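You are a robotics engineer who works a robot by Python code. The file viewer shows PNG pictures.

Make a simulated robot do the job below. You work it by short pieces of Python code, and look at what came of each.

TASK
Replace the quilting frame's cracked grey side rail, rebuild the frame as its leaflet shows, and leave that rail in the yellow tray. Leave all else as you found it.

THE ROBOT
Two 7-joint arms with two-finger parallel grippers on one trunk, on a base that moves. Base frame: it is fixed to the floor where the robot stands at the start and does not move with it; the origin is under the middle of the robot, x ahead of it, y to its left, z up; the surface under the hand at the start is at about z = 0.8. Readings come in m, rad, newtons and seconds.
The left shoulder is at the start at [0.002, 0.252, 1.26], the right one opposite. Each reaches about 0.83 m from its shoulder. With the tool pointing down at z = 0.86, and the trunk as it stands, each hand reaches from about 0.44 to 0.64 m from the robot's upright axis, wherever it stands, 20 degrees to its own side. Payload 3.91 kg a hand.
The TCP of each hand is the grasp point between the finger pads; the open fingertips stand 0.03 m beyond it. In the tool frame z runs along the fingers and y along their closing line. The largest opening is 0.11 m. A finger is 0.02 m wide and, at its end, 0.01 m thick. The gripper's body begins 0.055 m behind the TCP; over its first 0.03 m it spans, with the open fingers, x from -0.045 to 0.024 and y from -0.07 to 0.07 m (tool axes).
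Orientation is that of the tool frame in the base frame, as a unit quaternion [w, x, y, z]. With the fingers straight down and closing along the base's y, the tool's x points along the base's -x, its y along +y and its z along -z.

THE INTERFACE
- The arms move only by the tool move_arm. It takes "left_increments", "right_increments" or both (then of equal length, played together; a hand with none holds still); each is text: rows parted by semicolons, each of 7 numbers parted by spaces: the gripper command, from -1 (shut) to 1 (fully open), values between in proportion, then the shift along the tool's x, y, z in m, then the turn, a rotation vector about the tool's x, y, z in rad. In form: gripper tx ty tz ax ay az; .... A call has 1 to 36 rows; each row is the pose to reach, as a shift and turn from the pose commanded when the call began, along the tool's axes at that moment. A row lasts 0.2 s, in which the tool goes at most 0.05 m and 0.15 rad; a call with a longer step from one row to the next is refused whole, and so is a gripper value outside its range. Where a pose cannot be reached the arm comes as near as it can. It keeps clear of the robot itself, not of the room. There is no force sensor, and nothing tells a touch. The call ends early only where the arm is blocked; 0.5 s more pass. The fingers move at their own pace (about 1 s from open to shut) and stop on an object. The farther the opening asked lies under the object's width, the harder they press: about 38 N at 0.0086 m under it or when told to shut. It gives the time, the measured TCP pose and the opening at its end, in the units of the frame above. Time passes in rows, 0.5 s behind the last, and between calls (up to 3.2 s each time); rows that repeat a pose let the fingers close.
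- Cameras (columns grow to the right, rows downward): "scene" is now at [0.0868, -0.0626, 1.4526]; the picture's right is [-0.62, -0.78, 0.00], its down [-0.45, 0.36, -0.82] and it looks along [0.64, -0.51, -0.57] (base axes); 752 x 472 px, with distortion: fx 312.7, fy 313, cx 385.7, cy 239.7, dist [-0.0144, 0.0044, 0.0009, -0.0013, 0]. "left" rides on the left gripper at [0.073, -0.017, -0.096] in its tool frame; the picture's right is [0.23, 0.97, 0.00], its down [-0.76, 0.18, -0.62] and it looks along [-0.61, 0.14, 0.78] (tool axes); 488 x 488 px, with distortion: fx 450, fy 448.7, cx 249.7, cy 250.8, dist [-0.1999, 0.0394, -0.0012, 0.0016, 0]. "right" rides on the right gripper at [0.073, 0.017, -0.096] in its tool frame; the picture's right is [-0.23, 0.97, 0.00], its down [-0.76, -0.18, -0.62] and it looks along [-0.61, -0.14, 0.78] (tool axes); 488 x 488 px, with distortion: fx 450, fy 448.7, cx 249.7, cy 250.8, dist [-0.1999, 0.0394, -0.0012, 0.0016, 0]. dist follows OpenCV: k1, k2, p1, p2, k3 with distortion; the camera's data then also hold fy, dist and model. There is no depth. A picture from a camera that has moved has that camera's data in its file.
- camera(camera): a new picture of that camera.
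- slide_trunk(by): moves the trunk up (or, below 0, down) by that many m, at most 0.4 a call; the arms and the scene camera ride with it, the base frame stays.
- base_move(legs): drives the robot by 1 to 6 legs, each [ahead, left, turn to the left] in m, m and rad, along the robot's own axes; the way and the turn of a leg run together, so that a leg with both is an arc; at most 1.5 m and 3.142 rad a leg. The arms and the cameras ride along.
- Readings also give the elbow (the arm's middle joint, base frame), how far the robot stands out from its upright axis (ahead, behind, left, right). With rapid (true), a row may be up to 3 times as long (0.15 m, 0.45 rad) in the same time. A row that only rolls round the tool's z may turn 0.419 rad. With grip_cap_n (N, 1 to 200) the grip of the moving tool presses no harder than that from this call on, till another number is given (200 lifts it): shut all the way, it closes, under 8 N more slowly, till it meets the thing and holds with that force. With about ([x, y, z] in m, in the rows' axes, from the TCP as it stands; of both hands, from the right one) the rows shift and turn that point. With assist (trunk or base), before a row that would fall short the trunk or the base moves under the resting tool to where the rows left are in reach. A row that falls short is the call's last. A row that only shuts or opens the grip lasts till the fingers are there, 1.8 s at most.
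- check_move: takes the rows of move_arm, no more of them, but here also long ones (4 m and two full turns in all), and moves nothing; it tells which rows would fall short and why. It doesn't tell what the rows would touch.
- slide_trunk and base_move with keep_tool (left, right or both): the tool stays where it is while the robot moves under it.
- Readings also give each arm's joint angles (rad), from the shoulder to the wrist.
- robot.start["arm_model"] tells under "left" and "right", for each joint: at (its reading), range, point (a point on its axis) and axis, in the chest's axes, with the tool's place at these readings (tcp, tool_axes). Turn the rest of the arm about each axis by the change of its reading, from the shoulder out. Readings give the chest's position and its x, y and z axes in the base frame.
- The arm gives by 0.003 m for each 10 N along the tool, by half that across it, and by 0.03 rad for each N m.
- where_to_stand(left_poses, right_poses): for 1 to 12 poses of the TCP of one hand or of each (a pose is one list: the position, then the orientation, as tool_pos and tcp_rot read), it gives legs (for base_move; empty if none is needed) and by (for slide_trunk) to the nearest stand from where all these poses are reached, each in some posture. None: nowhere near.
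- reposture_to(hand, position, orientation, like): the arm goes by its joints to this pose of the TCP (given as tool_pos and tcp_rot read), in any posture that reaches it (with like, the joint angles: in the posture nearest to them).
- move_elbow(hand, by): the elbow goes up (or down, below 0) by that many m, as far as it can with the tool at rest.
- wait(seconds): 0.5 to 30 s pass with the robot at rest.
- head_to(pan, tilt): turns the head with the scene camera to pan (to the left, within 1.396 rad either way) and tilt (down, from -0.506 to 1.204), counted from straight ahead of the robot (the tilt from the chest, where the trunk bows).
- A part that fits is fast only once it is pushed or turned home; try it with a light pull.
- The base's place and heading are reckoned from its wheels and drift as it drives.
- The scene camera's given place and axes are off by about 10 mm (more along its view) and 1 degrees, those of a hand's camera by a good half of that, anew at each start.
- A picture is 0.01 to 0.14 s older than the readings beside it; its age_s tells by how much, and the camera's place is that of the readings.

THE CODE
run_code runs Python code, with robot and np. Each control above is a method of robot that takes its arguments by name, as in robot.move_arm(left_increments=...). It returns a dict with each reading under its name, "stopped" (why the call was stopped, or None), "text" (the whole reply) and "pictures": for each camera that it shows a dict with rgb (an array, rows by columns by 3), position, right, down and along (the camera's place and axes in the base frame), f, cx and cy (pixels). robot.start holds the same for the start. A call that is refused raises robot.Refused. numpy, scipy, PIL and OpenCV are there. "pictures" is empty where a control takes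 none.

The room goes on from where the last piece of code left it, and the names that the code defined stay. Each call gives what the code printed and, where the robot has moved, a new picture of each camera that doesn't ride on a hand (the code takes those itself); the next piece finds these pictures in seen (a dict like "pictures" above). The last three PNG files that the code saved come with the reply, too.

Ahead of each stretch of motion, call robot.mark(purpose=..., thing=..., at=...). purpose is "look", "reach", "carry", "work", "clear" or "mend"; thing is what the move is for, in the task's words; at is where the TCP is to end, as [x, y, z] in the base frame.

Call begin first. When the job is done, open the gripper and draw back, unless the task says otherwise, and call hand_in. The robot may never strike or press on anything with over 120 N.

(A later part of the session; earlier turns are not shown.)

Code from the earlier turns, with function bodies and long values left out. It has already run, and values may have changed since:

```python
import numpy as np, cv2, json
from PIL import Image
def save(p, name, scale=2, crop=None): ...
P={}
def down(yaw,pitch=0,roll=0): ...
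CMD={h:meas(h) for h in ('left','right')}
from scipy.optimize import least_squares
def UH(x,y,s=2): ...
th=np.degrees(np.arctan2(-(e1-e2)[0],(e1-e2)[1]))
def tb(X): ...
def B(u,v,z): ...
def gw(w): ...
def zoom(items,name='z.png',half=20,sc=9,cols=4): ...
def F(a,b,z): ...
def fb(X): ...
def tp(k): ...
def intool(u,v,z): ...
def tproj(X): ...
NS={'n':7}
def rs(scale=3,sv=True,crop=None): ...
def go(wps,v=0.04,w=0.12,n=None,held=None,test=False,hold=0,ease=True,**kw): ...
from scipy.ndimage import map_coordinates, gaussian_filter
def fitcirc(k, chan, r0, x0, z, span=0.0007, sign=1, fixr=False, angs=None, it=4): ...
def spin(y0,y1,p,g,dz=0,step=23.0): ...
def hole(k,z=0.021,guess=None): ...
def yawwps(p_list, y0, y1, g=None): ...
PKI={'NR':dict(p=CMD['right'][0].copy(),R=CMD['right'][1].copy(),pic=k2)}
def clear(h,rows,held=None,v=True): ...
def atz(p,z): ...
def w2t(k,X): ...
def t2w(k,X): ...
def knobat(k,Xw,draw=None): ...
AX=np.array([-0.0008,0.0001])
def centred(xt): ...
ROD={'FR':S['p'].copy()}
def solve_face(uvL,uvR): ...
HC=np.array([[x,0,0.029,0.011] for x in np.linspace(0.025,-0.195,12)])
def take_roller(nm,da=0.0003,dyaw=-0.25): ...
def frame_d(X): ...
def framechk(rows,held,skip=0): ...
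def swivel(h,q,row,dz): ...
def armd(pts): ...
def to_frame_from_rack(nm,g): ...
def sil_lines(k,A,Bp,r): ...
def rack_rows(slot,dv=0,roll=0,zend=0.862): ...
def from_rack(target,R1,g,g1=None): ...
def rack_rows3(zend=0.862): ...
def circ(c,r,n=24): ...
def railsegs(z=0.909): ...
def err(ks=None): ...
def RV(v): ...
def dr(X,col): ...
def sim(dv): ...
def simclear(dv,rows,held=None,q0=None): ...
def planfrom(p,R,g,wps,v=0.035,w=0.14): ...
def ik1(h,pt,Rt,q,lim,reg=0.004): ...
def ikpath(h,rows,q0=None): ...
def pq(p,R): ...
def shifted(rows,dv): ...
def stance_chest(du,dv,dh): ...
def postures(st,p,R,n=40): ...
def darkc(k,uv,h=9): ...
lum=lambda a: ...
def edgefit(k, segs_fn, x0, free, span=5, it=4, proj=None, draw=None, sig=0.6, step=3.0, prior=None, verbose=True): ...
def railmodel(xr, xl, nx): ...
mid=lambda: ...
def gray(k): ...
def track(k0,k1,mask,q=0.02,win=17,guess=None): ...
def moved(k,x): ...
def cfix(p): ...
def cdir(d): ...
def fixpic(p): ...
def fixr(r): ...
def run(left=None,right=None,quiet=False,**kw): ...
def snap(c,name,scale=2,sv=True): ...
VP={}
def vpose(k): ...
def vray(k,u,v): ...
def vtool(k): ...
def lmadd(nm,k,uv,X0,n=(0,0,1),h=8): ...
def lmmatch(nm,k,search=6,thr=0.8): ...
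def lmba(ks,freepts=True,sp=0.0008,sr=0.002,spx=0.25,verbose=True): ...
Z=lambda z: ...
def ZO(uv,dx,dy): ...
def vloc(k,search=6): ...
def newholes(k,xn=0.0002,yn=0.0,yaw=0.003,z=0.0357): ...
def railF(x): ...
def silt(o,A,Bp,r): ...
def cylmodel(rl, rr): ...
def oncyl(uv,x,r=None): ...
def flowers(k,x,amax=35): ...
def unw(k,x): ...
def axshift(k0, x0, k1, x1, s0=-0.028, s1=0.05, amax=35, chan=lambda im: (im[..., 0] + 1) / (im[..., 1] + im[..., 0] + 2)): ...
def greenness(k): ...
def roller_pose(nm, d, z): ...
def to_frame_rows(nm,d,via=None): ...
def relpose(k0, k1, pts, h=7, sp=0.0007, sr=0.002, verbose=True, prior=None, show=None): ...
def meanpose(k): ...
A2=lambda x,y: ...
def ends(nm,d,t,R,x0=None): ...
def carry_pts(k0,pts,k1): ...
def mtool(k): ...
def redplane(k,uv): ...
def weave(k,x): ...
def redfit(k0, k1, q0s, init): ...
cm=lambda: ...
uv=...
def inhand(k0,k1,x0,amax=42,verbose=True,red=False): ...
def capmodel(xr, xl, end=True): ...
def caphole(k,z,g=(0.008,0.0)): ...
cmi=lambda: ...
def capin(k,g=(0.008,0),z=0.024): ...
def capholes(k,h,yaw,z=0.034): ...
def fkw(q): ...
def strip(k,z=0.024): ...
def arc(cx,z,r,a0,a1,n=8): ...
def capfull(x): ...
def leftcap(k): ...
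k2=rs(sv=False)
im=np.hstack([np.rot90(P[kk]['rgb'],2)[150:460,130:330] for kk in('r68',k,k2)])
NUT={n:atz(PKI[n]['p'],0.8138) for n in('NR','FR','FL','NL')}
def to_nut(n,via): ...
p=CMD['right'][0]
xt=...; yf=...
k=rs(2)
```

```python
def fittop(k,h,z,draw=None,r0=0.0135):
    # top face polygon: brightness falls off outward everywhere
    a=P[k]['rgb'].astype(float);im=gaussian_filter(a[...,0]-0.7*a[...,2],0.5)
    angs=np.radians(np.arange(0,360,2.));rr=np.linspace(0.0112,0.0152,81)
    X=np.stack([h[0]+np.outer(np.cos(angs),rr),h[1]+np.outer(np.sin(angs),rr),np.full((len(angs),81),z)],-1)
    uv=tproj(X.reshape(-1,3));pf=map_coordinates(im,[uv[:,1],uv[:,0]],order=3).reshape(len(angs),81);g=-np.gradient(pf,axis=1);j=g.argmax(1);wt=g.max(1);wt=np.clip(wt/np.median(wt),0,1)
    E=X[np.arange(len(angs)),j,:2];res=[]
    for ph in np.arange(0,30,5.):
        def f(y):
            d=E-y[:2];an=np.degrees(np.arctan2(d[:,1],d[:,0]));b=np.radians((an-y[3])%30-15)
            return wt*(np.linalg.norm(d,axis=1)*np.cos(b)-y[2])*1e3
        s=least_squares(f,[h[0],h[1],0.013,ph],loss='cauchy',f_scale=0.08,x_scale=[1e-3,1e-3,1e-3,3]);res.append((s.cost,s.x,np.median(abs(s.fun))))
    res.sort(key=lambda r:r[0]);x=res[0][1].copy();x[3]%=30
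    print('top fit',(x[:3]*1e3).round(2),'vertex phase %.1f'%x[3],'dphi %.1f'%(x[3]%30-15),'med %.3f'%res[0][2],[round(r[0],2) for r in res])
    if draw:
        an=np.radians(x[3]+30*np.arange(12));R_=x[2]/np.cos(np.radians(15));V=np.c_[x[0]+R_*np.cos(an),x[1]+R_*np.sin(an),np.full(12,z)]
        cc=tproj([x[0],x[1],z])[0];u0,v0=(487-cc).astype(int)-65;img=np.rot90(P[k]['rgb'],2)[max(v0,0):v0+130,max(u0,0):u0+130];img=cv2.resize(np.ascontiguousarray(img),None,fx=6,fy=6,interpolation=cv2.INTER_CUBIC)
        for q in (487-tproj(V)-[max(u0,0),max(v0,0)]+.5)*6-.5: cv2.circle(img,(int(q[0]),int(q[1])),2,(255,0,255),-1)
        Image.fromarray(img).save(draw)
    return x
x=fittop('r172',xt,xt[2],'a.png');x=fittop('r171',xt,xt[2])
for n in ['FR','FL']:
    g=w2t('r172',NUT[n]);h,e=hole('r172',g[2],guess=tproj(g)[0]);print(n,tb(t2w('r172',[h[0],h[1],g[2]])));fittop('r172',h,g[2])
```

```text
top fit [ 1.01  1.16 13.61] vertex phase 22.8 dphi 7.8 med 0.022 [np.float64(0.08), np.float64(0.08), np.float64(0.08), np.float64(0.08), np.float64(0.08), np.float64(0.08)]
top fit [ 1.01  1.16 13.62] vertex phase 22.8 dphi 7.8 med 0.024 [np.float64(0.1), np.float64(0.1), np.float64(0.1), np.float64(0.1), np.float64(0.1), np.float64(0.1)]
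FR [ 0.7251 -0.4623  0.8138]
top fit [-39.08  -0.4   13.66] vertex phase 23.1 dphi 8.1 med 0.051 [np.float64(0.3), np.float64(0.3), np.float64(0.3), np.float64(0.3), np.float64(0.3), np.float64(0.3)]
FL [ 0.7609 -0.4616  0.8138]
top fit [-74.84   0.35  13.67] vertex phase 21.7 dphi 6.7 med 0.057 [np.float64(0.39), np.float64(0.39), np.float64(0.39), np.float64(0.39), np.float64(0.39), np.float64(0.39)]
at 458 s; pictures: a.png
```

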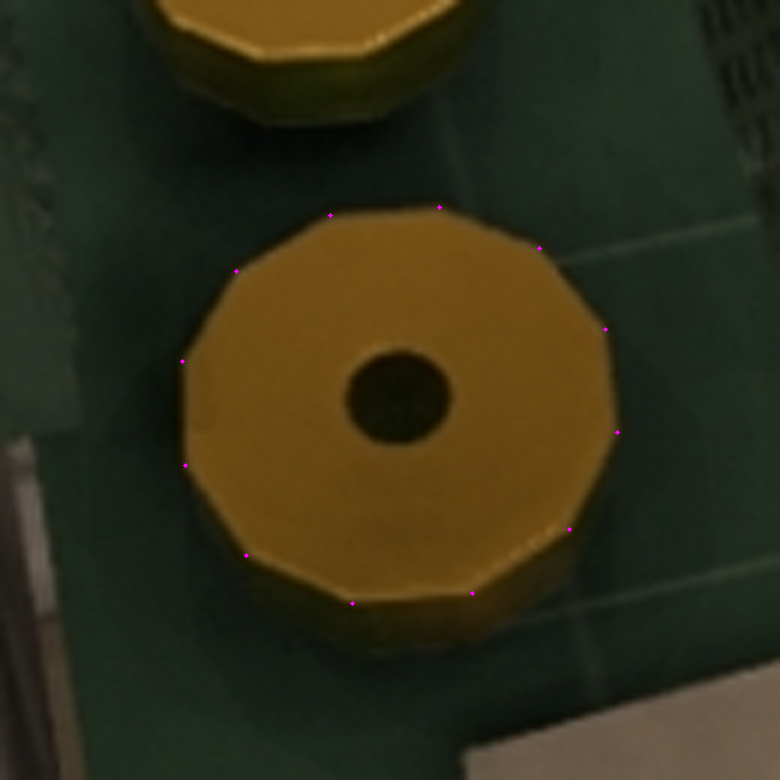

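```python
import io,contextlib
for i in list(range(8,58))+list(range(112,128)):
    k='r%d'%i
    if k not in P: continue
    w=P[k]['rd'].get('right_width')
    if w is None or not(0.02<w<0.04): continue
    try:
        h,e=hole(k,0.02)
        with contextlib.redirect_stdout(io.StringIO()) as s: x=fittop(k,h,0.02)
        t,R=tp(k);print(k,'w',w,'z %.4f'%t[2],'yaw %.1f'%(np.degrees(np.arctan2(-R[1,0],-R[0,0]))-th),(h*1e3).round(2),s.getvalue()[:70])
    except Exception as ex: print(k,w,'err',str(ex)[:40])
```

```text
r8 w 0.0265 z 0.9587 yaw -8.5 [1.22 0.38 3.34] top fit [ 1.2   0.36 13.25] vertex phase 15.7 dphi 0.7 med 0.045 [np.f
r9 w 0.0265 z 0.9601 yaw -8.6 [1.24 0.38 3.34] top fit [ 1.2   0.35 13.25] vertex phase 15.7 dphi 0.7 med 0.049 [np.f
r10 w 0.0259 z 0.9625 yaw -8.7 [1.24 0.42 3.33] top fit [ 1.25  0.37 13.21] vertex phase 15.2 dphi 0.2 med 0.053 [np.f
r11 w 0.0253 z 0.9600 yaw 51.2 [1.68 0.31 3.3 ] top fit [ 1.66  0.28 13.2 ] vertex phase 13.3 dphi -1.7 med 0.055 [np.
r12 w 0.0253 z 0.9591 yaw 171.5 [2.33 0.42 3.36] top fit [ 2.35  0.33 13.1 ] vertex phase 8.6 dphi -6.4 med 0.088 [np.f
r13 w 0.0253 z 0.9605 yaw 186.6 [2.29 0.43 3.31] top fit [ 2.41  0.35 13.07] vertex phase 9.1 dphi -5.9 med 0.093 [np.f
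r14 w 0.037 z 0.9599 yaw 186.2 [2.02 1.63 3.33] top fit [ 2.11  1.66 13.11] vertex phase 7.9 dphi -7.1 med 0.093 [np.f
r15 w 0.037 z 0.9580 yaw 5.3 [ 1.17 -0.79  3.24] top fit [ 1.18 -0.83 13.28] vertex phase 8.3 dphi -6.7 med 0.037 [np.f
r16 w 0.037 z 0.9581 yaw -113.6 [1.17 1.72 3.63] top fit [ 1.1   1.73 12.93] vertex phase 9.0 dphi -6.0 med 0.064 [np.f
r17 w 0.0265 z 0.9604 yaw 186.5 [1.8  0.39 3.28] top fit [ 1.94  0.3  13.06] vertex phase 9.5 dphi -5.5 med 0.093 [np.f
r18 w 0.0249 z 0.9596 yaw 190.4 [1.71 0.34 3.31] top fit [ 1.89  0.32 13.05] vertex phase 7.0 dphi -8.0 med 0.099 [np.f
r19 w 0.0264 z 0.9622 yaw 190.4 [2.55 0.38 3.31] top fit [ 2.7   0.29 13.05] vertex phase 8.4 dphi -6.6 med 0.117 [np.f
r20 0.0264 err min() iterable argument is empty
r21 w 0.0249 z 0.9642 yaw 190.4 [4.56 0.28 3.22] top fit [ 4.99  0.21 12.7 ] vertex phase 22.4 dphi 7.4 med 0.133 [np.f
r22 w 0.0249 z 0.9872 yaw 190.3 [4.55 0.31 3.22] top fit [ 5.02  0.3  12.63] vertex phase 22.2 dphi 7.2 med 0.212 [np.f
r23 w 0.0249 z 0.8732 yaw -0.2 [4.6  0.3  3.19] top fit [ 4.72  0.32 13.18] vertex phase 22.9 dphi 7.9 med 0.054 [np.f
r24 w 0.0249 z 0.8374 yaw -0.1 [4.6  0.3  3.18] top fit [ 4.68  0.32 13.18] vertex phase 22.8 dphi 7.8 med 0.052 [np.f
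r25 w 0.0249 z 0.8364 yaw -0.0 [4.6  0.3  3.19] top fit [ 4.68  0.32 13.18] vertex phase 22.9 dphi 7.9 med 0.052 [np.f
r26 w 0.0379 z 0.8349 yaw -0.1 [3.83 0.19 3.29] top fit [ 3.85  0.2  13.57] vertex phase 22.9 dphi 7.9 med 0.024 [np.f
r29 w 0.0382 z 0.9566 yaw -98.5 [ 1.12 -0.6   3.73] top fit [ 1.14 -0.61 13.09] vertex phase 20.7 dphi 5.7 med 0.092 [np.f
r30 w 0.0248 z 0.9578 yaw 134.2 [1.15 0.45 3.56] top fit [ 1.06  0.45 12.99] vertex phase 9.1 dphi -5.9 med 0.071 [np.f
r31 w 0.0262 z 0.9584 yaw 133.9 [1.09 0.46 3.57] top fit [ 1.02  0.37 12.89] vertex phase 13.0 dphi -2.0 med 0.066 [np.
r32 w 0.027 z 0.9598 yaw 134.0 [1.23 0.46 3.52] top fit [ 1.18  0.48 12.98] vertex phase 15.1 dphi 0.1 med 0.058 [np.f
r33 w 0.0257 z 0.9603 yaw 134.1 [0.74 0.49 3.58] top fit [ 0.66  0.31 12.87] vertex phase 13.7 dphi -1.3 med 0.064 [np.
r34 w 0.0253 z 0.9615 yaw 134.0 [1.12 0.4  3.58] top fit [ 0.96  0.32 12.9 ] vertex phase 21.6 dphi 6.6 med 0.071 [np.f
r35 w 0.0266 z 0.9633 yaw 134.1 [1.26 0.43 3.52] top fit [ 1.23  0.37 12.87] vertex phase 23.5 dphi 8.5 med 0.065 [np.f
r36 w 0.0266 z 0.8371 yaw 0.2 [1.2  0.25 3.25] top fit [ 1.19  0.26 13.33] vertex phase 24.3 dphi 9.3 med 0.031 [np.f
r37 w 0.0373 z 0.8371 yaw 0.2 [1.34 0.28 3.26] top fit [ 1.33  0.28 13.36] vertex phase 24.3 dphi 9.3 med 0.023 [np.f
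r39 w 0.0385 z 0.9580 yaw -75.0 [1.19 0.31 3.64] top fit [ 1.24  0.62 13.12] vertex phase 13.7 dphi -1.3 med 0.098 [np.
r40 w 0.0252 z 0.9590 yaw -104.9 [1.86 0.17 3.5 ] top fit [ 1.89  0.06 12.92] vertex phase 22.0 dphi 7.0 med 0.123 [np.f
r41 w 0.0266 z 0.9595 yaw -104.7 [2.21 0.13 3.49] top fit [ 2.29  0.12 12.99] vertex phase 20.8 dphi 5.8 med 0.071 [np.f
r42 w 0.0264 z 0.9607 yaw -104.7 [1.72 0.11 3.45] top fit [ 1.84  0.03 13.04] vertex phase 20.8 dphi 5.8 med 0.079 [np.f
r43 w 0.0249 z 0.9636 yaw -104.8 [2.87 0.15 3.43] top fit [ 3.05  0.03 12.95] vertex phase 22.7 dphi 7.7 med 0.114 [np.f
r47 w 0.0382 z 0.9557 yaw -102.9 [-0.13 -0.44  3.76] top fit [-0.2  -0.5  13.33] vertex phase 15.5 dphi 0.5 med 0.068 [np.f
r48 w 0.0258 z 0.9547 yaw 137.2 [-0.95  0.22  3.77] top fit [-1.01  0.03 13.12] vertex phase 15.7 dphi 0.7 med 0.043 [np.f
r49 w 0.0251 z 0.9555 yaw 137.3 [-0.53  0.09  3.83] top fit [-0.57 -0.01 13.16] vertex phase 21.5 dphi 6.5 med 0.050 [np.f
r50 w 0.0268 z 0.9564 yaw 137.1 [-0.69  0.17  3.79] top fit [-0.77  0.03 13.16] vertex phase 21.3 dphi 6.3 med 0.039 [np.f
r51 w 0.0264 z 0.9569 yaw 137.4 [-0.26  0.21  3.79] top fit [-0.28  0.07 13.12] vertex phase 20.4 dphi 5.4 med 0.050 [np.f
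r52 w 0.0249 z 0.9571 yaw 137.4 [0.1  0.12 3.79] top fit [ 0.02  0.02 13.13] vertex phase 22.4 dphi 7.4 med 0.057 [np.f
r53 w 0.0266 z 0.9620 yaw 137.1 [-1.07  0.17  3.77] top fit [-1.17  0.03 13.19] vertex phase 22.2 dphi 7.2 med 0.047 [np.f
r54 w 0.0266 z 0.9853 yaw 137.1 [-1.08  0.18  3.77] top fit [-1.17  0.01 13.18] vertex phase 22.1 dphi 7.1 med 0.049 [np.f
r55 w 0.0266 z 0.8325 yaw 0.1 [-0.89 -0.03  3.34] top fit [-0.92 -0.03 13.78] vertex phase 22.5 dphi 7.5 med 0.046 [np.f
r56 w 0.0376 z 0.8325 yaw 0.1 [-0.85  0.05  3.34] top fit [-0.85  0.07 13.74] vertex phase 22.2 dphi 7.2 med 0.031 [np.f
r57 w 0.0298 z 0.9858 yaw 1.3 [ 43.8  -56.15   2.46] top fit [ 44.9  -55.88  13.75] vertex phase 15.6 dphi 0.6 med 0.510 [n
r122 w 0.0396 z 0.8896 yaw 1.2 [18.52  1.51  2.49] top fit [18.54  1.52 11.15] vertex phase 11.9 dphi -3.1 med 0.051 [np.
r123 w 0.0379 z 0.8485 yaw -14.2 [-2.77  2.24  3.32] top fit [-2.75  2.25 13.81] vertex phase 13.3 dphi -1.7 med 0.033 [np.
r124 w 0.0254 z 0.8499 yaw -14.2 [-2.51 -0.09  3.32] top fit [-2.48 -0.08 13.79] vertex phase 7.7 dphi -7.3 med 0.046 [np.f
r125 w 0.0249 z 0.8691 yaw -14.2 [-2.5  -0.07  3.32] top fit [-2.45 -0.06 13.78] vertex phase 7.7 dphi -7.3 med 0.053 [np.f
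r126 w 0.0249 z 0.8494 yaw 0.1 [-2.54 -0.07  3.33] top fit [-2.48 -0.07 13.8 ] vertex phase 7.5 dphi -7.5 med 0.045 [np.f
r127 w 0.0369 z 0.8317 yaw -0.1 [-2.21  0.08  3.32] top fit [-2.21  0.09 13.8 ] vertex phase 8.2 dphi -6.8 med 0.029 [np.f
at 458 s; pictures: none, as the robot has not moved
```

```python
pg=atz(centred(xt),0.8328);print(tb(pg))
robot.mark(purpose="reach", thing="brass thumb nut", at=pg.tolist())
r=go([(atz(pg,0.85),down(th),gw(0.038)),(pg,None,None)],v=0.016)
k=rs(2);X2,yf,xt=knobat(k,NUT['NR']);x=fittop(k,xt,xt[2])
```

```text
[ 0.6862 -0.4609  0.8328]
clear hand 0.129@3 arm 0.158@3 held 9.000@0 wall 0.281 ikerr 0.0000 n=4 q [ 0.55  1.81 -1.71  1.6   2.14 -0.36 -0.01] elb [ 0.563 -0.434  1.304]
t 458.7 None right F [-0.0696 -0.1352  0.8309] dpF [-0.3  0.7 -1.9] drF [-0.2  2.  -1. ] w 0.0377 q [ 0.55  1.81 -1.71  1.6   2.14 -0.36 -0.  ] elb [ 0.564 -0.433  1.303] chz 1.2628
r173 cam-tool F [-0.0694 -0.1356  0.832 ] dpF [-0.1  0.3 -0.8] drF [-0.2  1.5  0.1]
r173 sil [-1.1 -0.2] hole [-0.6 -0.2  3.3] z 0.0182 dphi 9.8 e 0.54 0.057 tb [ 0.6866 -0.4608  0.8138]
top fit [-0.6  -0.16 13.58] vertex phase 22.9 dphi 7.9 med 0.028 [np.float64(0.12), np.float64(0.12), np.float64(0.12), np.float64(0.12), np.float64(0.12), np.float64(0.12)]
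at 459 s; pictures: scene, r173.png
```

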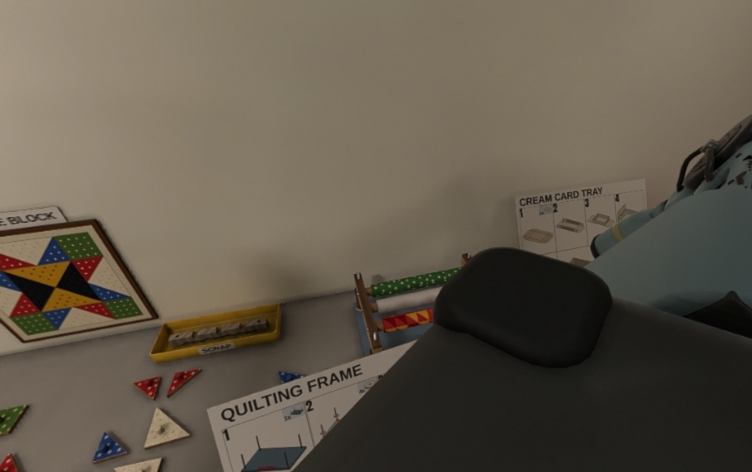

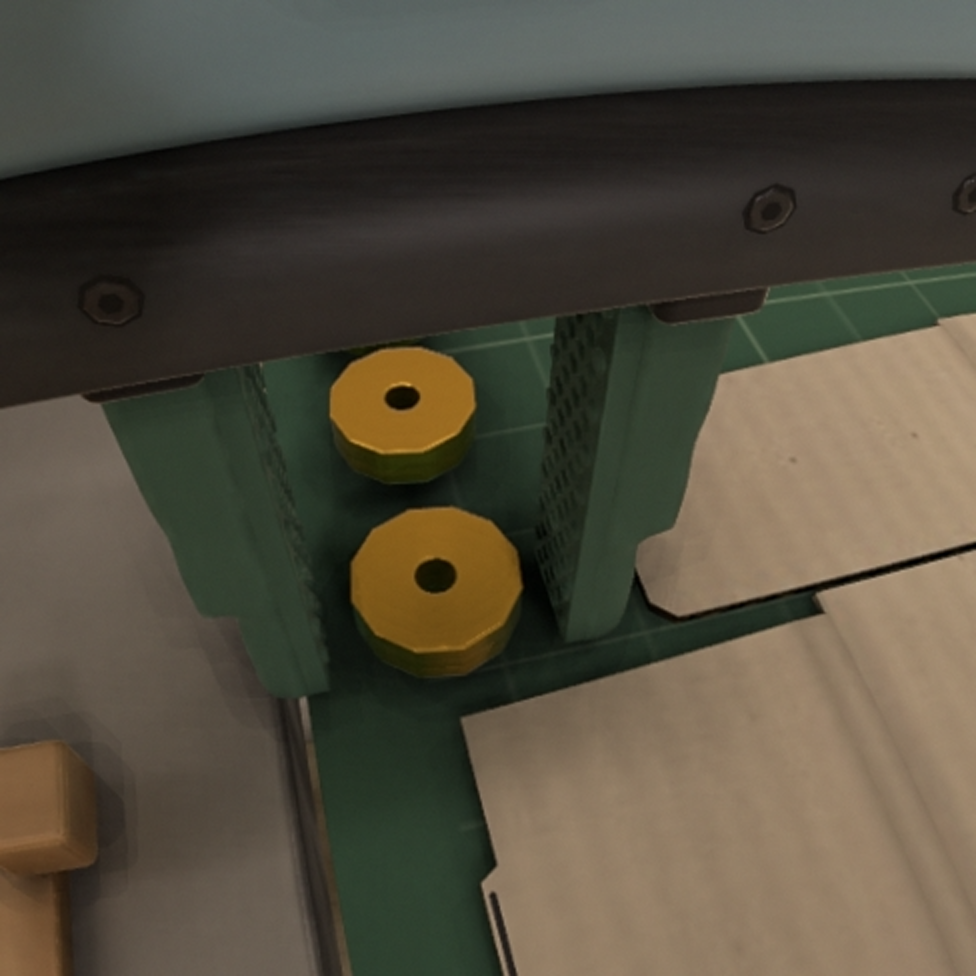

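```python
pg=atz(CMD['right'][0],0.8328);R=CMD['right'][1]
RODS={'NR':F(0.0002,0.0001,0.937),'FR':F(0.1902,0,0.937),'NL':F(0,0.2995,0.937),'FL':F(0.190,0.2998,0.937)}
robot.mark(purpose="carry", thing="brass thumb nut", at=atz(RODS['NR'],0.958).tolist())
r=run(right=[(pg,R,-1),(pg,R,-1),(pg+[0,0,0.004],R,-1),(pg+[0,0,0.014],R,-1),(pg+[0,0,0.028],R,-1)])
k=rs(2);h,e=hole(k,0.0185);print(h*1e3,e);x=fittop(k,h,0.0185)
```

```text
t 460.6 None right F [-0.0703 -0.1361  0.8604] dpF [-1.1 -0.2 -0.4] drF [ 0.  0. -1.] w 0.0252 q [ 0.55  1.89 -1.67  1.66  2.12 -0.39  0.01] elb [ 0.553 -0.438  1.33 ] chz 1.2628
r174 cam-tool F [-0.0701 -0.1348  0.8598] dpF [-0.8  1.1 -1. ] drF [ 0.7 -2.3 -2.1]
[-1.3386  0.0321  3.3027] 0.059678647776996524
top fit [-1.28  0.05 13.64] vertex phase 22.7 dphi 7.7 med 0.073 [np.float64(0.91), np.float64(0.91), np.float64(0.91), np.float64(0.91), np.float64(0.91), np.float64(0.91)]
at 461 s; pictures: scene, r174.png
```

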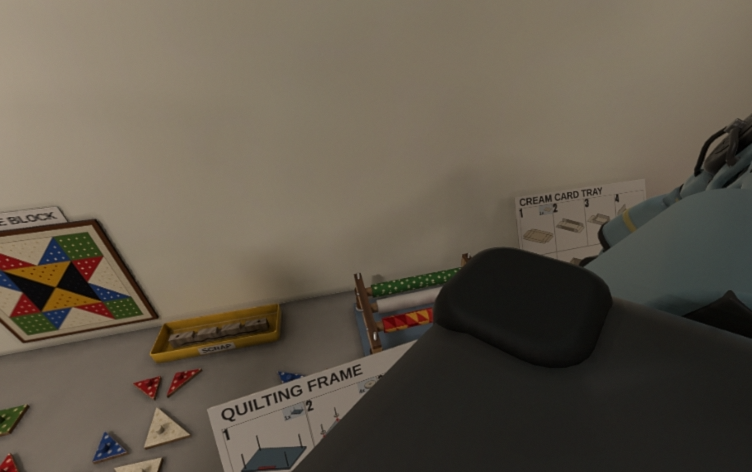

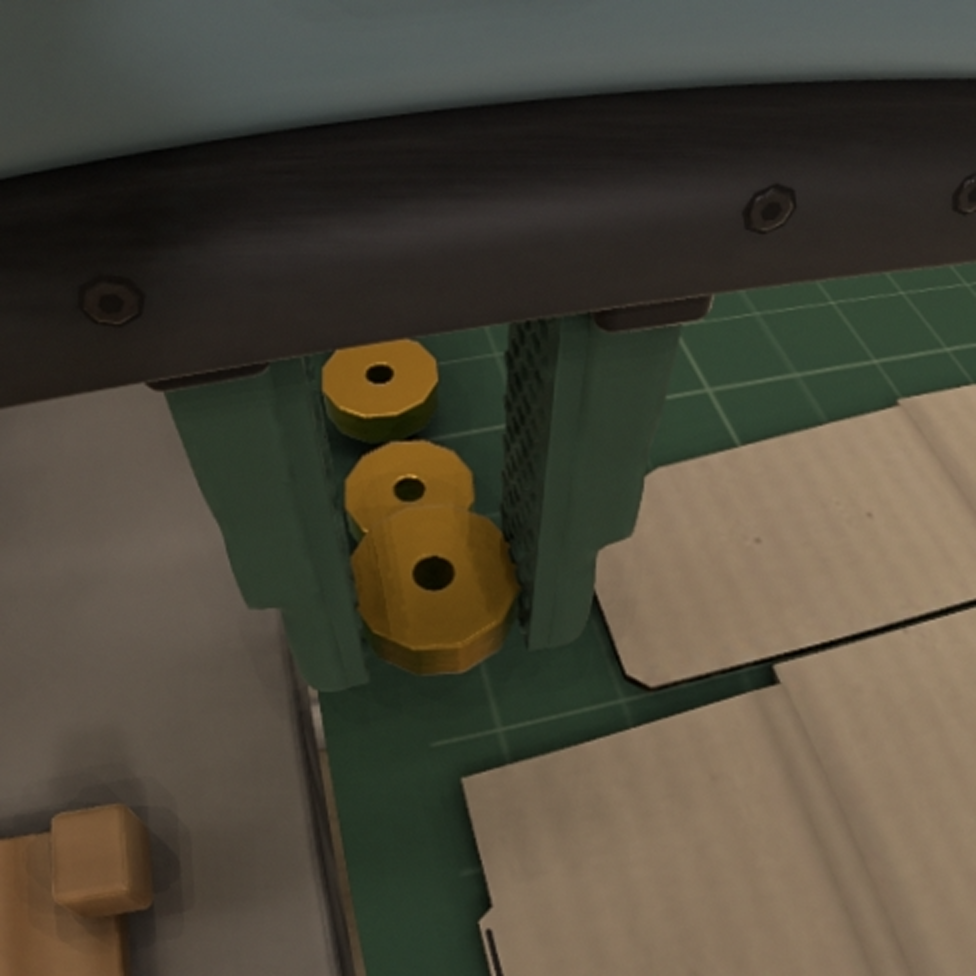

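```python
HN=h[:2].copy();ZN=0.0185
heldN=np.array([[HN[0],HN[1],0.024,0.016],[HN[0],HN[1],0.028,0.008]])
def over(rod,yaw,z): 
    R=down(yaw);return atz(rod-R@np.array([HN[0],HN[1],0]),z)
ya=th+186
ph=over(RODS['NR'],ya,0.997);p0=CMD['right'][0]
wps=yawwps([atz(p0,0.93),atz(p0+0.25*(ph-p0),0.985),atz(p0+0.7*(ph-p0),1.008),ph],th,ya,-1)
rows=go(wps,v=0.03,w=0.145,held=heldN,test=True);framechk(rows,heldN)
```

```text
clear hand 0.112@23 arm 0.137@23 held 0.130@0 wall 0.163 ikerr 0.0000 n=24 q [ 0.87  1.99 -1.29  1.95  1.7  -1.02 -2.65] elb [ 0.52  -0.448  1.345]
every row is in reach
frame [0.055 0.059 0.066 0.074 0.079 0.085 0.091 0.089 0.083 0.076 0.071 0.066 0.061 0.053 0.045 0.039 0.035 0.033 0.033 0.03  0.028 0.025 0.023 0.021]
at 461 s; pictures: scene
```

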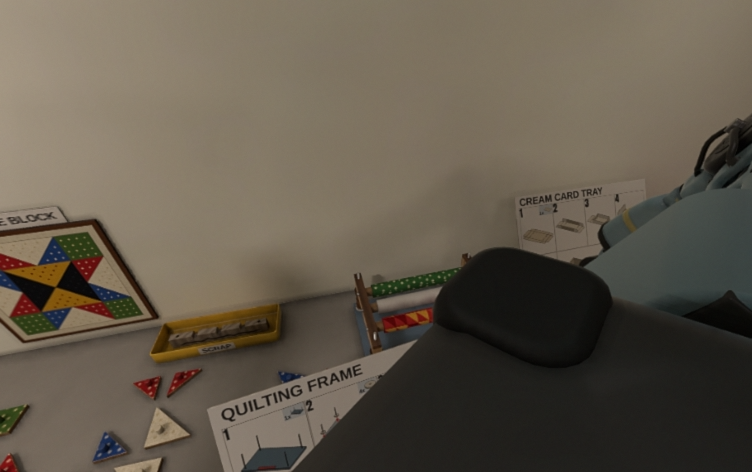

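```python
r=run(right=rows);k=rs(2);h,e=hole(k,ZN);print(h*1e3,e)
print([ (j['range']) for j in robot.start['arm_model']['right']['joints']] if 'joints' in robot.start['arm_model']['right'] else robot.start['arm_model']['right'])
g=w2t(k,RODS['NR']);print(g*1e3);uv=tproj(g)[0];print(uv);zoom([(k,uv)],40,8,1)
```

```text
t 465.9 None right F [0.0005 0.0011 0.9959] dpF [-1.   0.9 -1.1] drF [ 0.   0.  -2.9] w 0.0252 q [ 0.87  1.99 -1.28  1.95  1.7  -1.02 -2.64] elb [ 0.52  -0.45   1.344] chz 1.2628
r175 cam-tool F [-0.0002  0.0013  0.9974] dpF [-1.7  1.1  0.4] drF [ 1.   0.  -1.3]
[-1.3299  0.004   3.4357] 0.05996957267851657
{'at': [0.04625, 1.55107, 0.09076, 2.32199, 1.56818, -1.5968, 0.74962], 'range': [[-1.15192, 2.96706], [-0.40143, 2.56563], [-2.56563, 2.56563], [0.03491, 2.51327], [-2.86234, 2.86234], [-2.00713, 2.00713], [-3.00197, 3.00197]], 'point': [[0.02, -0.182, 0.0], [0.02, -0.252, 0.0], [0.0201, -0.3518, -0.002], [0.05, -0.5848, -0.0025], [0.1414, -0.5398, 0.011], [0.2926, -0.3975, 0.0347], [0.2991, -0.3975, -0.0199]], 'axis': [[0.0, -1.0, 0.0], [-0.9989, 0.0, -0.0462], [0.0009, -0.9998, -0.0197], [-0.1366, -0.0196, 0.9904], [0.7234, 0.681, 0.1133], [0.6764, -0.732, 0.0814], [0.1194, 0.0, -0.9928]], 'slides': [False, False, False, False, False, False, False], 'tcp': [0.3153, -0.3975, -0.1539], 'tool_axes': [[-0.9928, 0.0002, -0.1194], [0.0002, 1.0, 0.0], [0.1194, 0.0, -0.9928]]}
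[ 0.3112  1.2934 60.4129]
[269.0944 140.4629]
Traceback (most recent call last):
  File "code196", line 3, in <module>
    g=w2t(k,RODS['NR']);print(g*1e3);uv=tproj(g)[0];print(uv);zoom([(k,uv)],40,8,1)
                                                              ~~~~^^^^^^^^^^^^^^^^^
  File "code20", line 23, in zoom
    Image.fromarray(np.vstack([np.hstack(tiles[i:i+cols]) for i in range(0,len(tiles),cols)])).save(name)
    ~~~~~~~~~~~~~~~~~~~~~~~~~~~~~~~~~~~~~~~~~~~~~~~~~~~~~~~~~~~~~~~~~~~~~~~~~~~~~~~~~~~~~~~~~~~~~~~^^^^^^
ValueError: unknown file extension:
at 466 s; pictures: scene, r175.png
```

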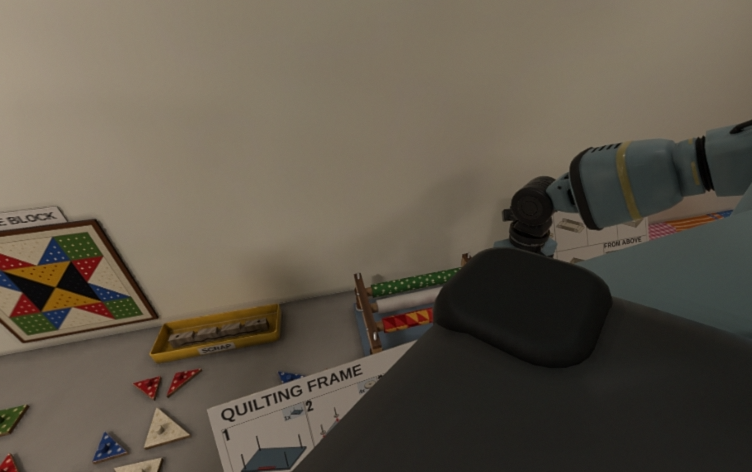

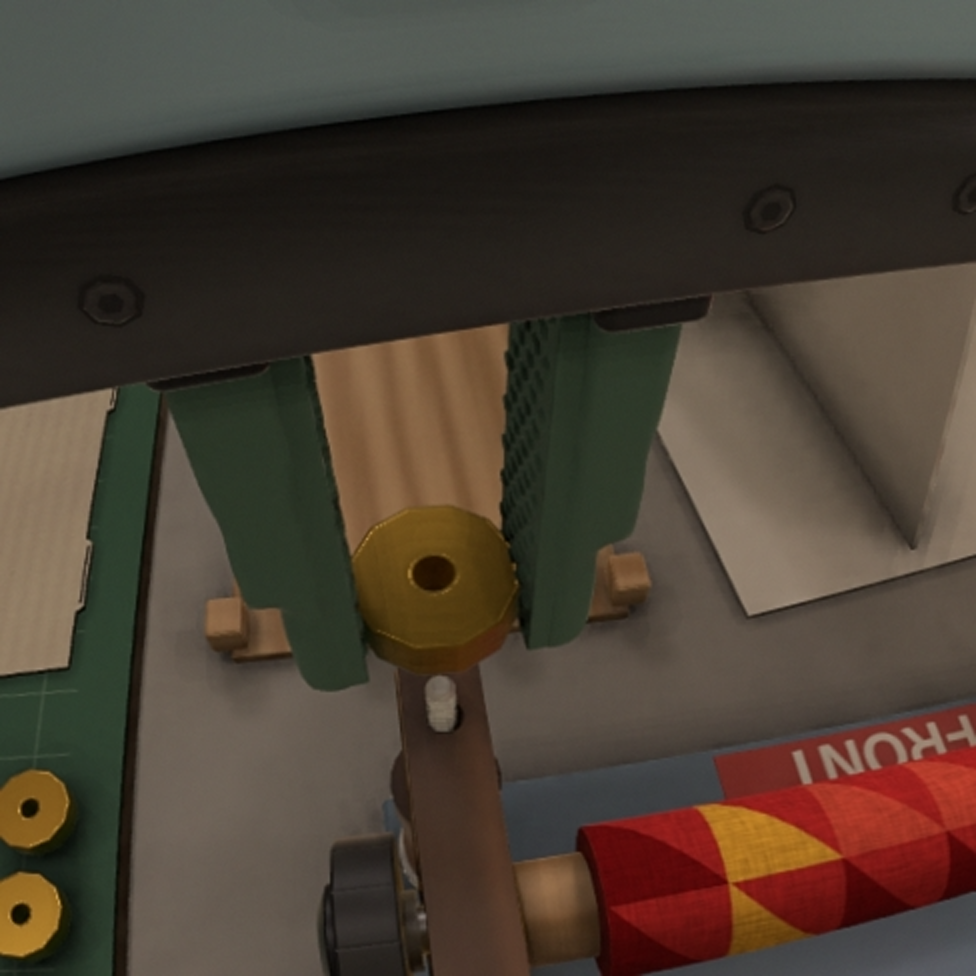

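```python
def showrod(k,rod,name='z.png',half=36,sc=12,xy=None,rr=0.003):
    g=w2t(k,rod)
    if xy is not None: g=np.array([xy[0],xy[1],g[2]])
    cc=487-tproj(g)[0];u0,v0=cc.astype(int)-half;im=np.rot90(P[k]['rgb'],2)[v0:v0+2*half,u0:u0+2*half]
    im=np.clip((im/255.)**0.7*255*1.1,0,255).astype(np.uint8);im=cv2.resize(np.ascontiguousarray(im),None,fx=sc,fy=sc,interpolation=cv2.INTER_CUBIC)
    an=np.radians(np.arange(0,360,20))
    for dz,col in ((0,(255,0,255)),(0.017,(0,255,255))):
        for q in (487-tproj(np.c_[g[0]+rr*np.cos(an),g[1]+rr*np.sin(an),np.full(len(an),g[2]+dz)])-[u0,v0]+.5)*sc-.5: cv2.circle(im,(int(q[0]),int(q[1])),2,col,-1)
    Image.fromarray(im).save(name);print('tip in tool',(g*1e3).round(2),'origin',u0,v0)
showrod(k,RODS['NR'])
```

```text
tip in tool [ 0.31  1.29 60.41] origin 181 310
at 466 s; pictures: z.png
```

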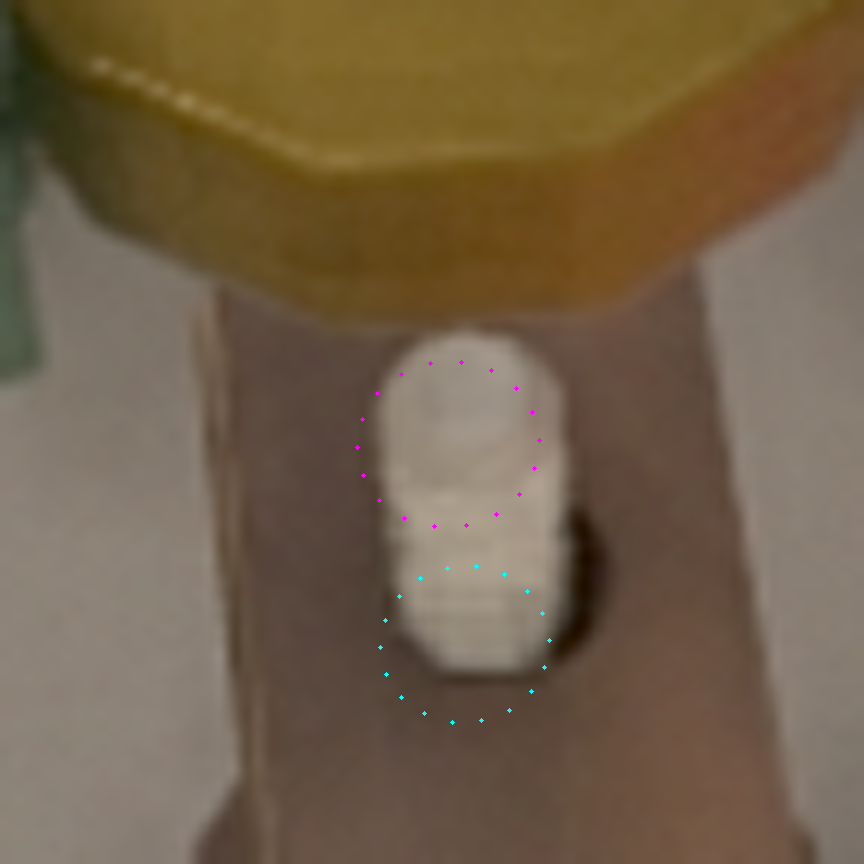

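```python
def zpick(k,x,y,org,z,sc=12): return intool(487-(org[0]+(x+.5)/sc-.5),487-(org[1]+(y+.5)/sc-.5),z)
tt=zpick(k,468,385,(181,310),0.0600);print(tt*1e3)
R=CMD['right'][1];p1=atz(CMD['right'][0]+R@np.array([tt[0]-HN[0],tt[1]-HN[1],0]),0.975);print(fb(p1))
r=go([(p1,R,-1)],v=0.012,held=heldN);k=rs(sv=False);h,e=hole(k,ZN);print(h*1e3,e)
showrod(k,RODS['NR'],xy=HN,half=40,sc=11)
```

```text
[-1.4535  0.256  60.    ]
[0.0014 0.     0.975 ]
clear hand 0.112@1 arm 0.125@2 held 0.167@2 wall 0.163 ikerr 0.0000 n=3 q [ 0.85  1.95 -1.32  1.93  1.67 -0.97 -2.63] elb [ 0.529 -0.446  1.337]
t 466.7 None right F [ 0.0009 -0.0004  0.9756] dpF [-0.5 -0.4  0.6] drF [-2.3  1.6 -2.9] w 0.0252 q [ 0.85  1.95 -1.32  1.93  1.67 -0.96 -2.62] elb [ 0.53  -0.446  1.337] chz 1.2628
r176 cam-tool F [0.0009 0.     0.974 ] dpF [-0.6  0.  -1. ] drF [-0.7 -0.3 -2.4]
[-1.3234  0.0044  3.4309] 0.059231433388433306
tip in tool [-1.34  0.03 36.97] origin 178 273
at 467 s; pictures: scene, z.png
```

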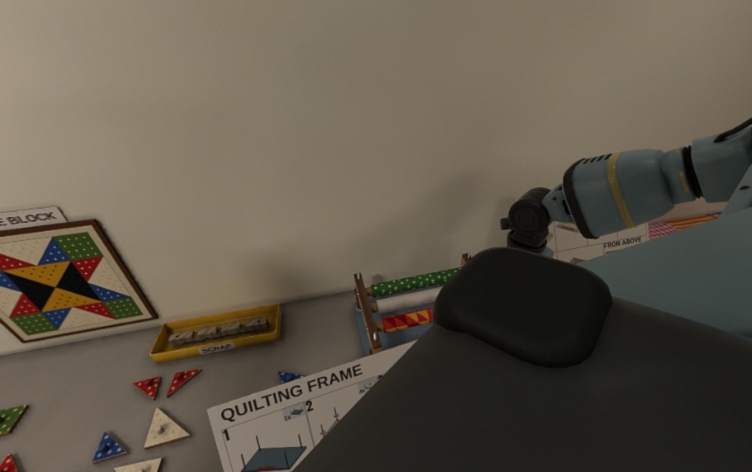

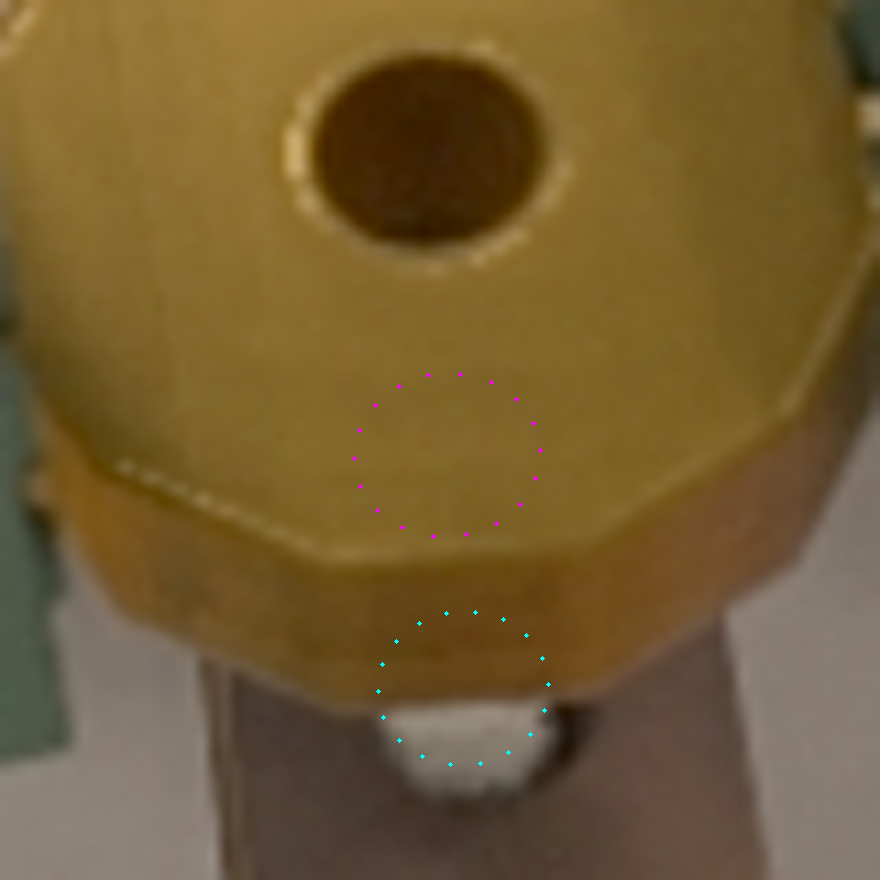

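```python
save(np.hstack([np.rot90(P['r175']['rgb'],2),np.rot90(P['r176']['rgb'],2)]),'a.png',2)
```

```text
at 467 s; pictures: a.png
```

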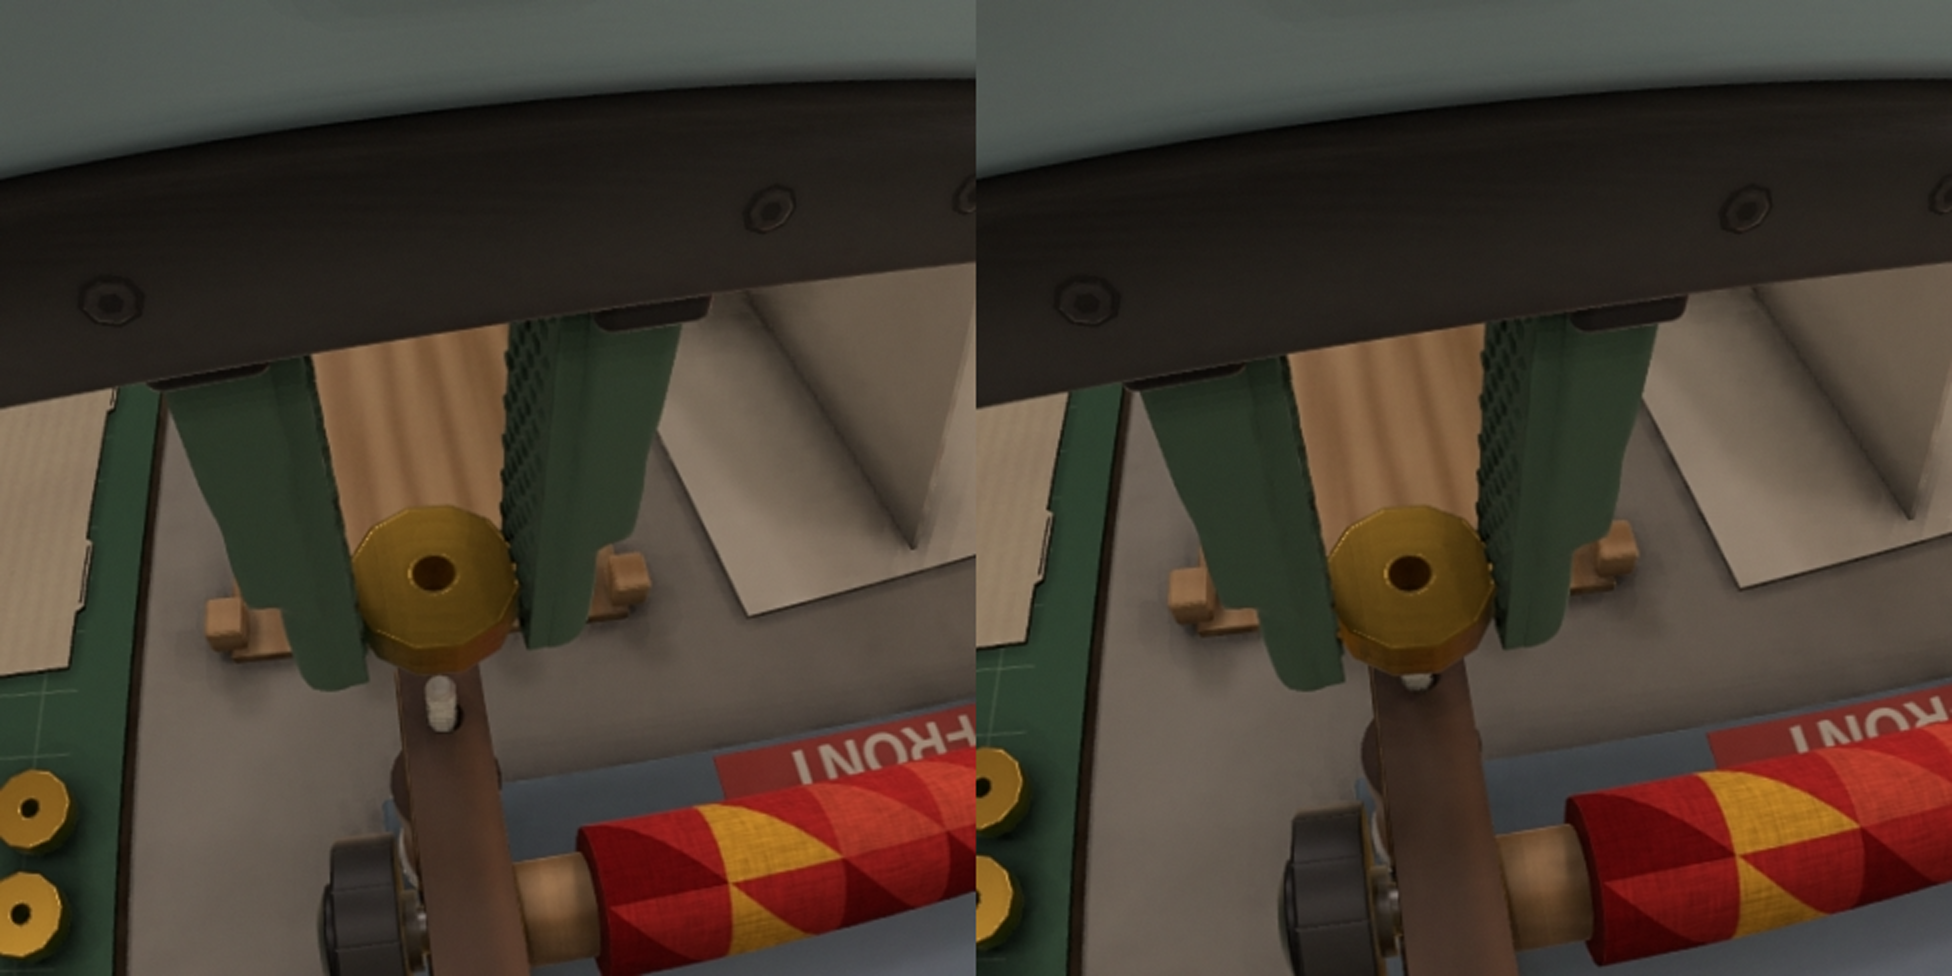

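```python
VP['r175']=meanpose('r175');up=[0,0,1]
ptsN=[(UH(748,615),[0,0,0.80],up),(UH(915,546),[0,0,0.80],up),(UH(30,806),[0,0,0.8138],up),(UH(68,667),[0,0,0.801],up),(UH(88,545),[0,0,0.801],up),(UH(82,608),[0,0,0.801],up),(UH(716,757),[0,0,0.81],up),(UH(732,883),[0,0,0.911],up),(UH(843,858),[0,0,0.911],up),(UH(410,780),[0,0,0.92],up),(UH(498,790),[0,0,0.92],up),(UH(235,660),[0,0,0.80],up),(UH(680,480),[0,0,0.80],up)]
t1,R1=relpose('r175','r176',ptsN,prior=meanpose('r176'))
t0,R0v=vtool('r175');print(fb(t0)*1e3)
def vpick(k,x,y,org,zw,sc):
    o,d=vray(k,487-(org[0]+(x+.5)/sc-.5),487-(org[1]+(y+.5)/sc-.5));return o+d*(zw-o[2])/d[2]
tipw=vpick('r175',468,385,(181,310),0.937,12);print('tip',fb(tipw)*1e3,'in tool now',R1.T@(tipw-t1)*1e3)
for zw in (0.918,0.920,0.922): print(zw,fb(vpick('r175',490,672,(181,310),zw,12))*1e3,fb(vpick('r176',478,798,(178,273),zw,11))*1e3)
```

```text
r176 n 13 / 13 tool F [  0.18   0.73 975.12] rot [-1.   2.5 78.5] corr [-0.3  1.   0.2  0.8  1.6  0.2] sd [0.2 0.1 0.2 0.5 0.7 0.5] res [0.07 0.07 0.59 0.08 0.07 0.1  0.16 0.06 0.08 0.25 0.52 0.18 0.09] fit [0.8 0.4 0.2 0.2 0.2 0.4 0.5 0.1 1.  0.1 3.5 0.2 0.6]
[  0.1632   1.2029 996.6571]
tip [ -1.1041   0.8538 937.    ] in tool now [-1.1781 -0.2599 38.123 ]
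0.918 [  1.2549   0.7597 918.    ] [  1.5379   0.5927 918.    ]
0.92 [  2.0789   0.7104 920.    ] [  2.4727   0.5346 920.    ]
0.922 [  2.9029   0.661  922.    ] [  3.4075   0.4766 922.    ]
at 467 s; pictures: none, as the robot has not moved
```

```python
R=CMD['right'][1];p1=CMD['right'][0]+R@np.array([0.0002,-0.0001,0])
r=run(right=[(atz(p1,z),R,-1) for z in (0.972,0.9685,0.964,0.959,0.9555)]);k=rs(sv=False);h,e=hole(k,ZN);print(h*1e3,e)
t1,R1=relpose('r175',k,ptsN,prior=meanpose(k))
showrod(k,RODS['NR'],xy=HN,half=55,sc=8)
```

```text
t 468.0 None right F [0.0008 0.001  0.9577] dpF [-0.8  0.8  2.2] drF [-2.  -0.3 -2.9] w 0.0252 q [ 0.83  1.92 -1.35  1.92  1.64 -0.93 -2.62] elb [ 0.535 -0.446  1.33 ] chz 1.2628
r177 cam-tool F [0.     0.001  0.9576] dpF [-1.6  0.9  2.1] drF [ 1.2  1.1 -3.4]
[-1.2587  0.0097  3.462 ] 0.06564476264889173
r177 n 10 / 13 tool F [  0.58   0.52 956.78] rot [-0.7  4.  76.9] corr [ 0.4 -0.6 -1.1  0.5  3.6 -0.9] sd [0.2 0.2 0.2 0.6 0.9 0.6] res [ 0.1   0.1  -1.    0.11  0.12  0.11  0.13  0.1   0.1  -1.   -1.    0.18  0.1 ] fit [1.8 0.4 0.2 0.3 0.2 0.8 0.7 1.8 0.7 0.3]
tip in tool [-1.34  0.03 20.59] origin 161 234
at 468 s; pictures: scene, z.png
```

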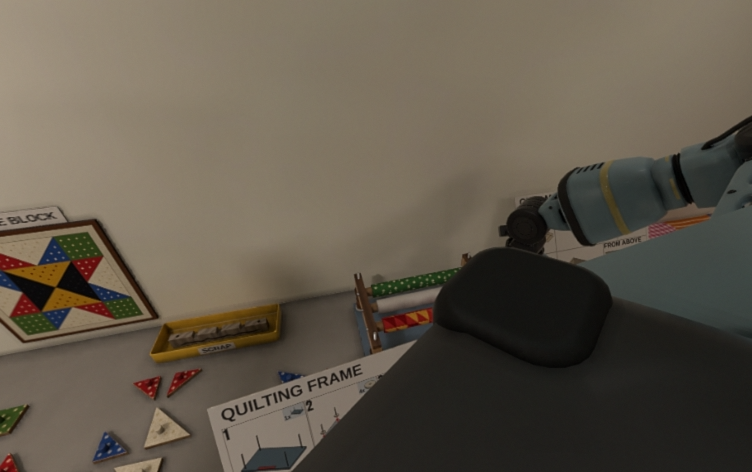

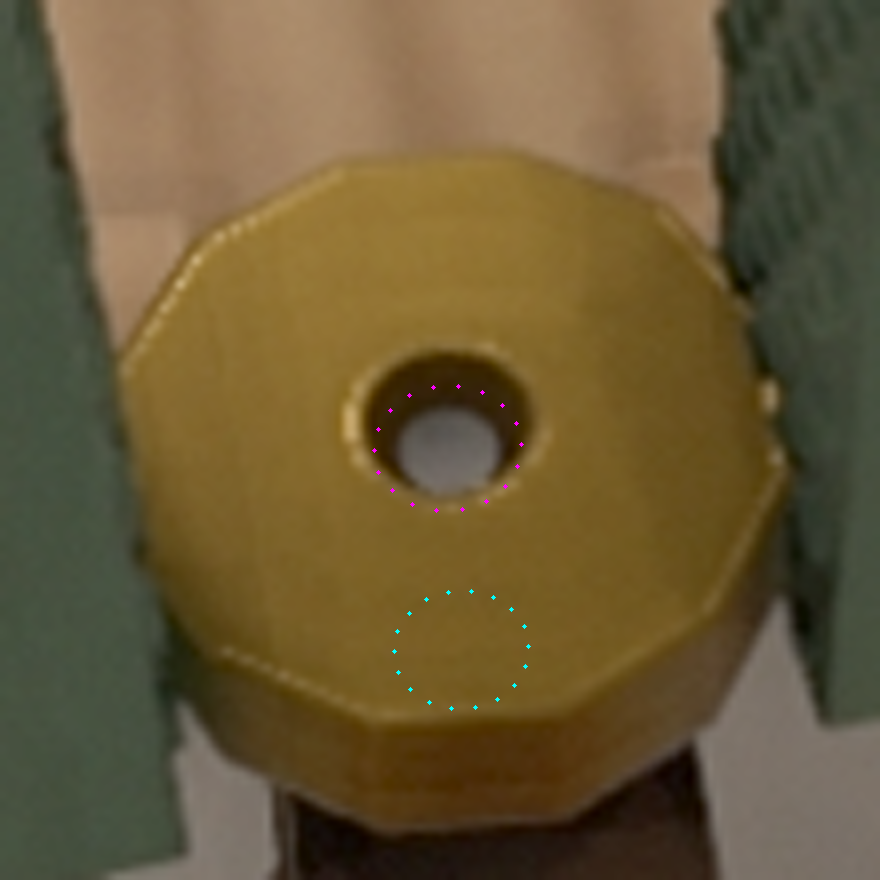

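```python
def tipd(k,z=None):
    z=z or ZN;h,e=hole(k,z);t_,e2=fitcirc(k,lambda a:a[...,2],0.002,h[:2]+[0.0003,0],z,0.0007,-1,angs=np.arange(90,271,6));t_,e2=fitcirc(k,lambda a:a[...,2],0.002,t_[:2],z,0.0004,-1,angs=np.arange(80,281,5))
    off=t_[:2]-h[:2];far=(t_[0]-t_[2])-h[0]
    print(k,'hole',(h*1e3).round(2),'tip',(t_*1e3).round(2),'off',(off*1e3).round(2),'far edge %.2f'%(far*1e3),round(e,3),round(e2,3));return h,t_
tipd(k)
R=CMD['right'][1];pa=CMD['right'][0]+R@np.array([HN[0]-AX[0],HN[1]-AX[1],0]);print(fb(pa))
robot.mark(purpose="work", thing="brass thumb nut", at=atz(pa,0.9535).tolist())
rows=[(pa,down(ya-6),-1)]+spin(ya-6,ya-315,pa,-1,dz=-0.0008,step=23.5)
c=clear('right',rows);r=run(right=rows);k=rs(sv=False);tipd(k)
SN=dict(p=atz(pa,0.9562),y=ya-315,ya=th+201,ang=330,turn=-315)
showrod(k,RODS['NR'],xy=HN,half=55,sc=8)
```

```text
r177 hole [-1.26  0.01  3.46] tip [0.09 0.24 1.98] off [1.35 0.23] far edge -0.63 0.066 0.025
[0.0011 0.0001 0.9555]
clear hand 0.063@10 arm 0.116@15 held 9.000@0 wall 0.165 ikerr 0.0000 n=16 q [ 0.68  1.93 -1.26  1.91  1.68 -0.86  2.87] elb [ 0.544 -0.436  1.342]
t 471.7 None right F [0.0001 0.001  0.9571] dpF [-0.9  0.9  2.4] drF [ 2.8 -0.6  1.6] w 0.0252 q [ 0.7   1.94 -1.26  1.92  1.69 -0.87  2.87] elb [ 0.545 -0.435  1.343] chz 1.2624
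r178 cam-tool F [0.0002 0.0004 0.9564] dpF [-0.9  0.3  1.7] drF [2.4 0.2 4.8]
r178 hole [-1.26 -0.05  3.45] tip [-0.41  0.13  2.03] off [0.85 0.19] far edge -1.17 0.074 0.021
tip in tool [-1.34  0.03 19.4 ] origin 161 232
at 472 s; pictures: scene, z.png
```

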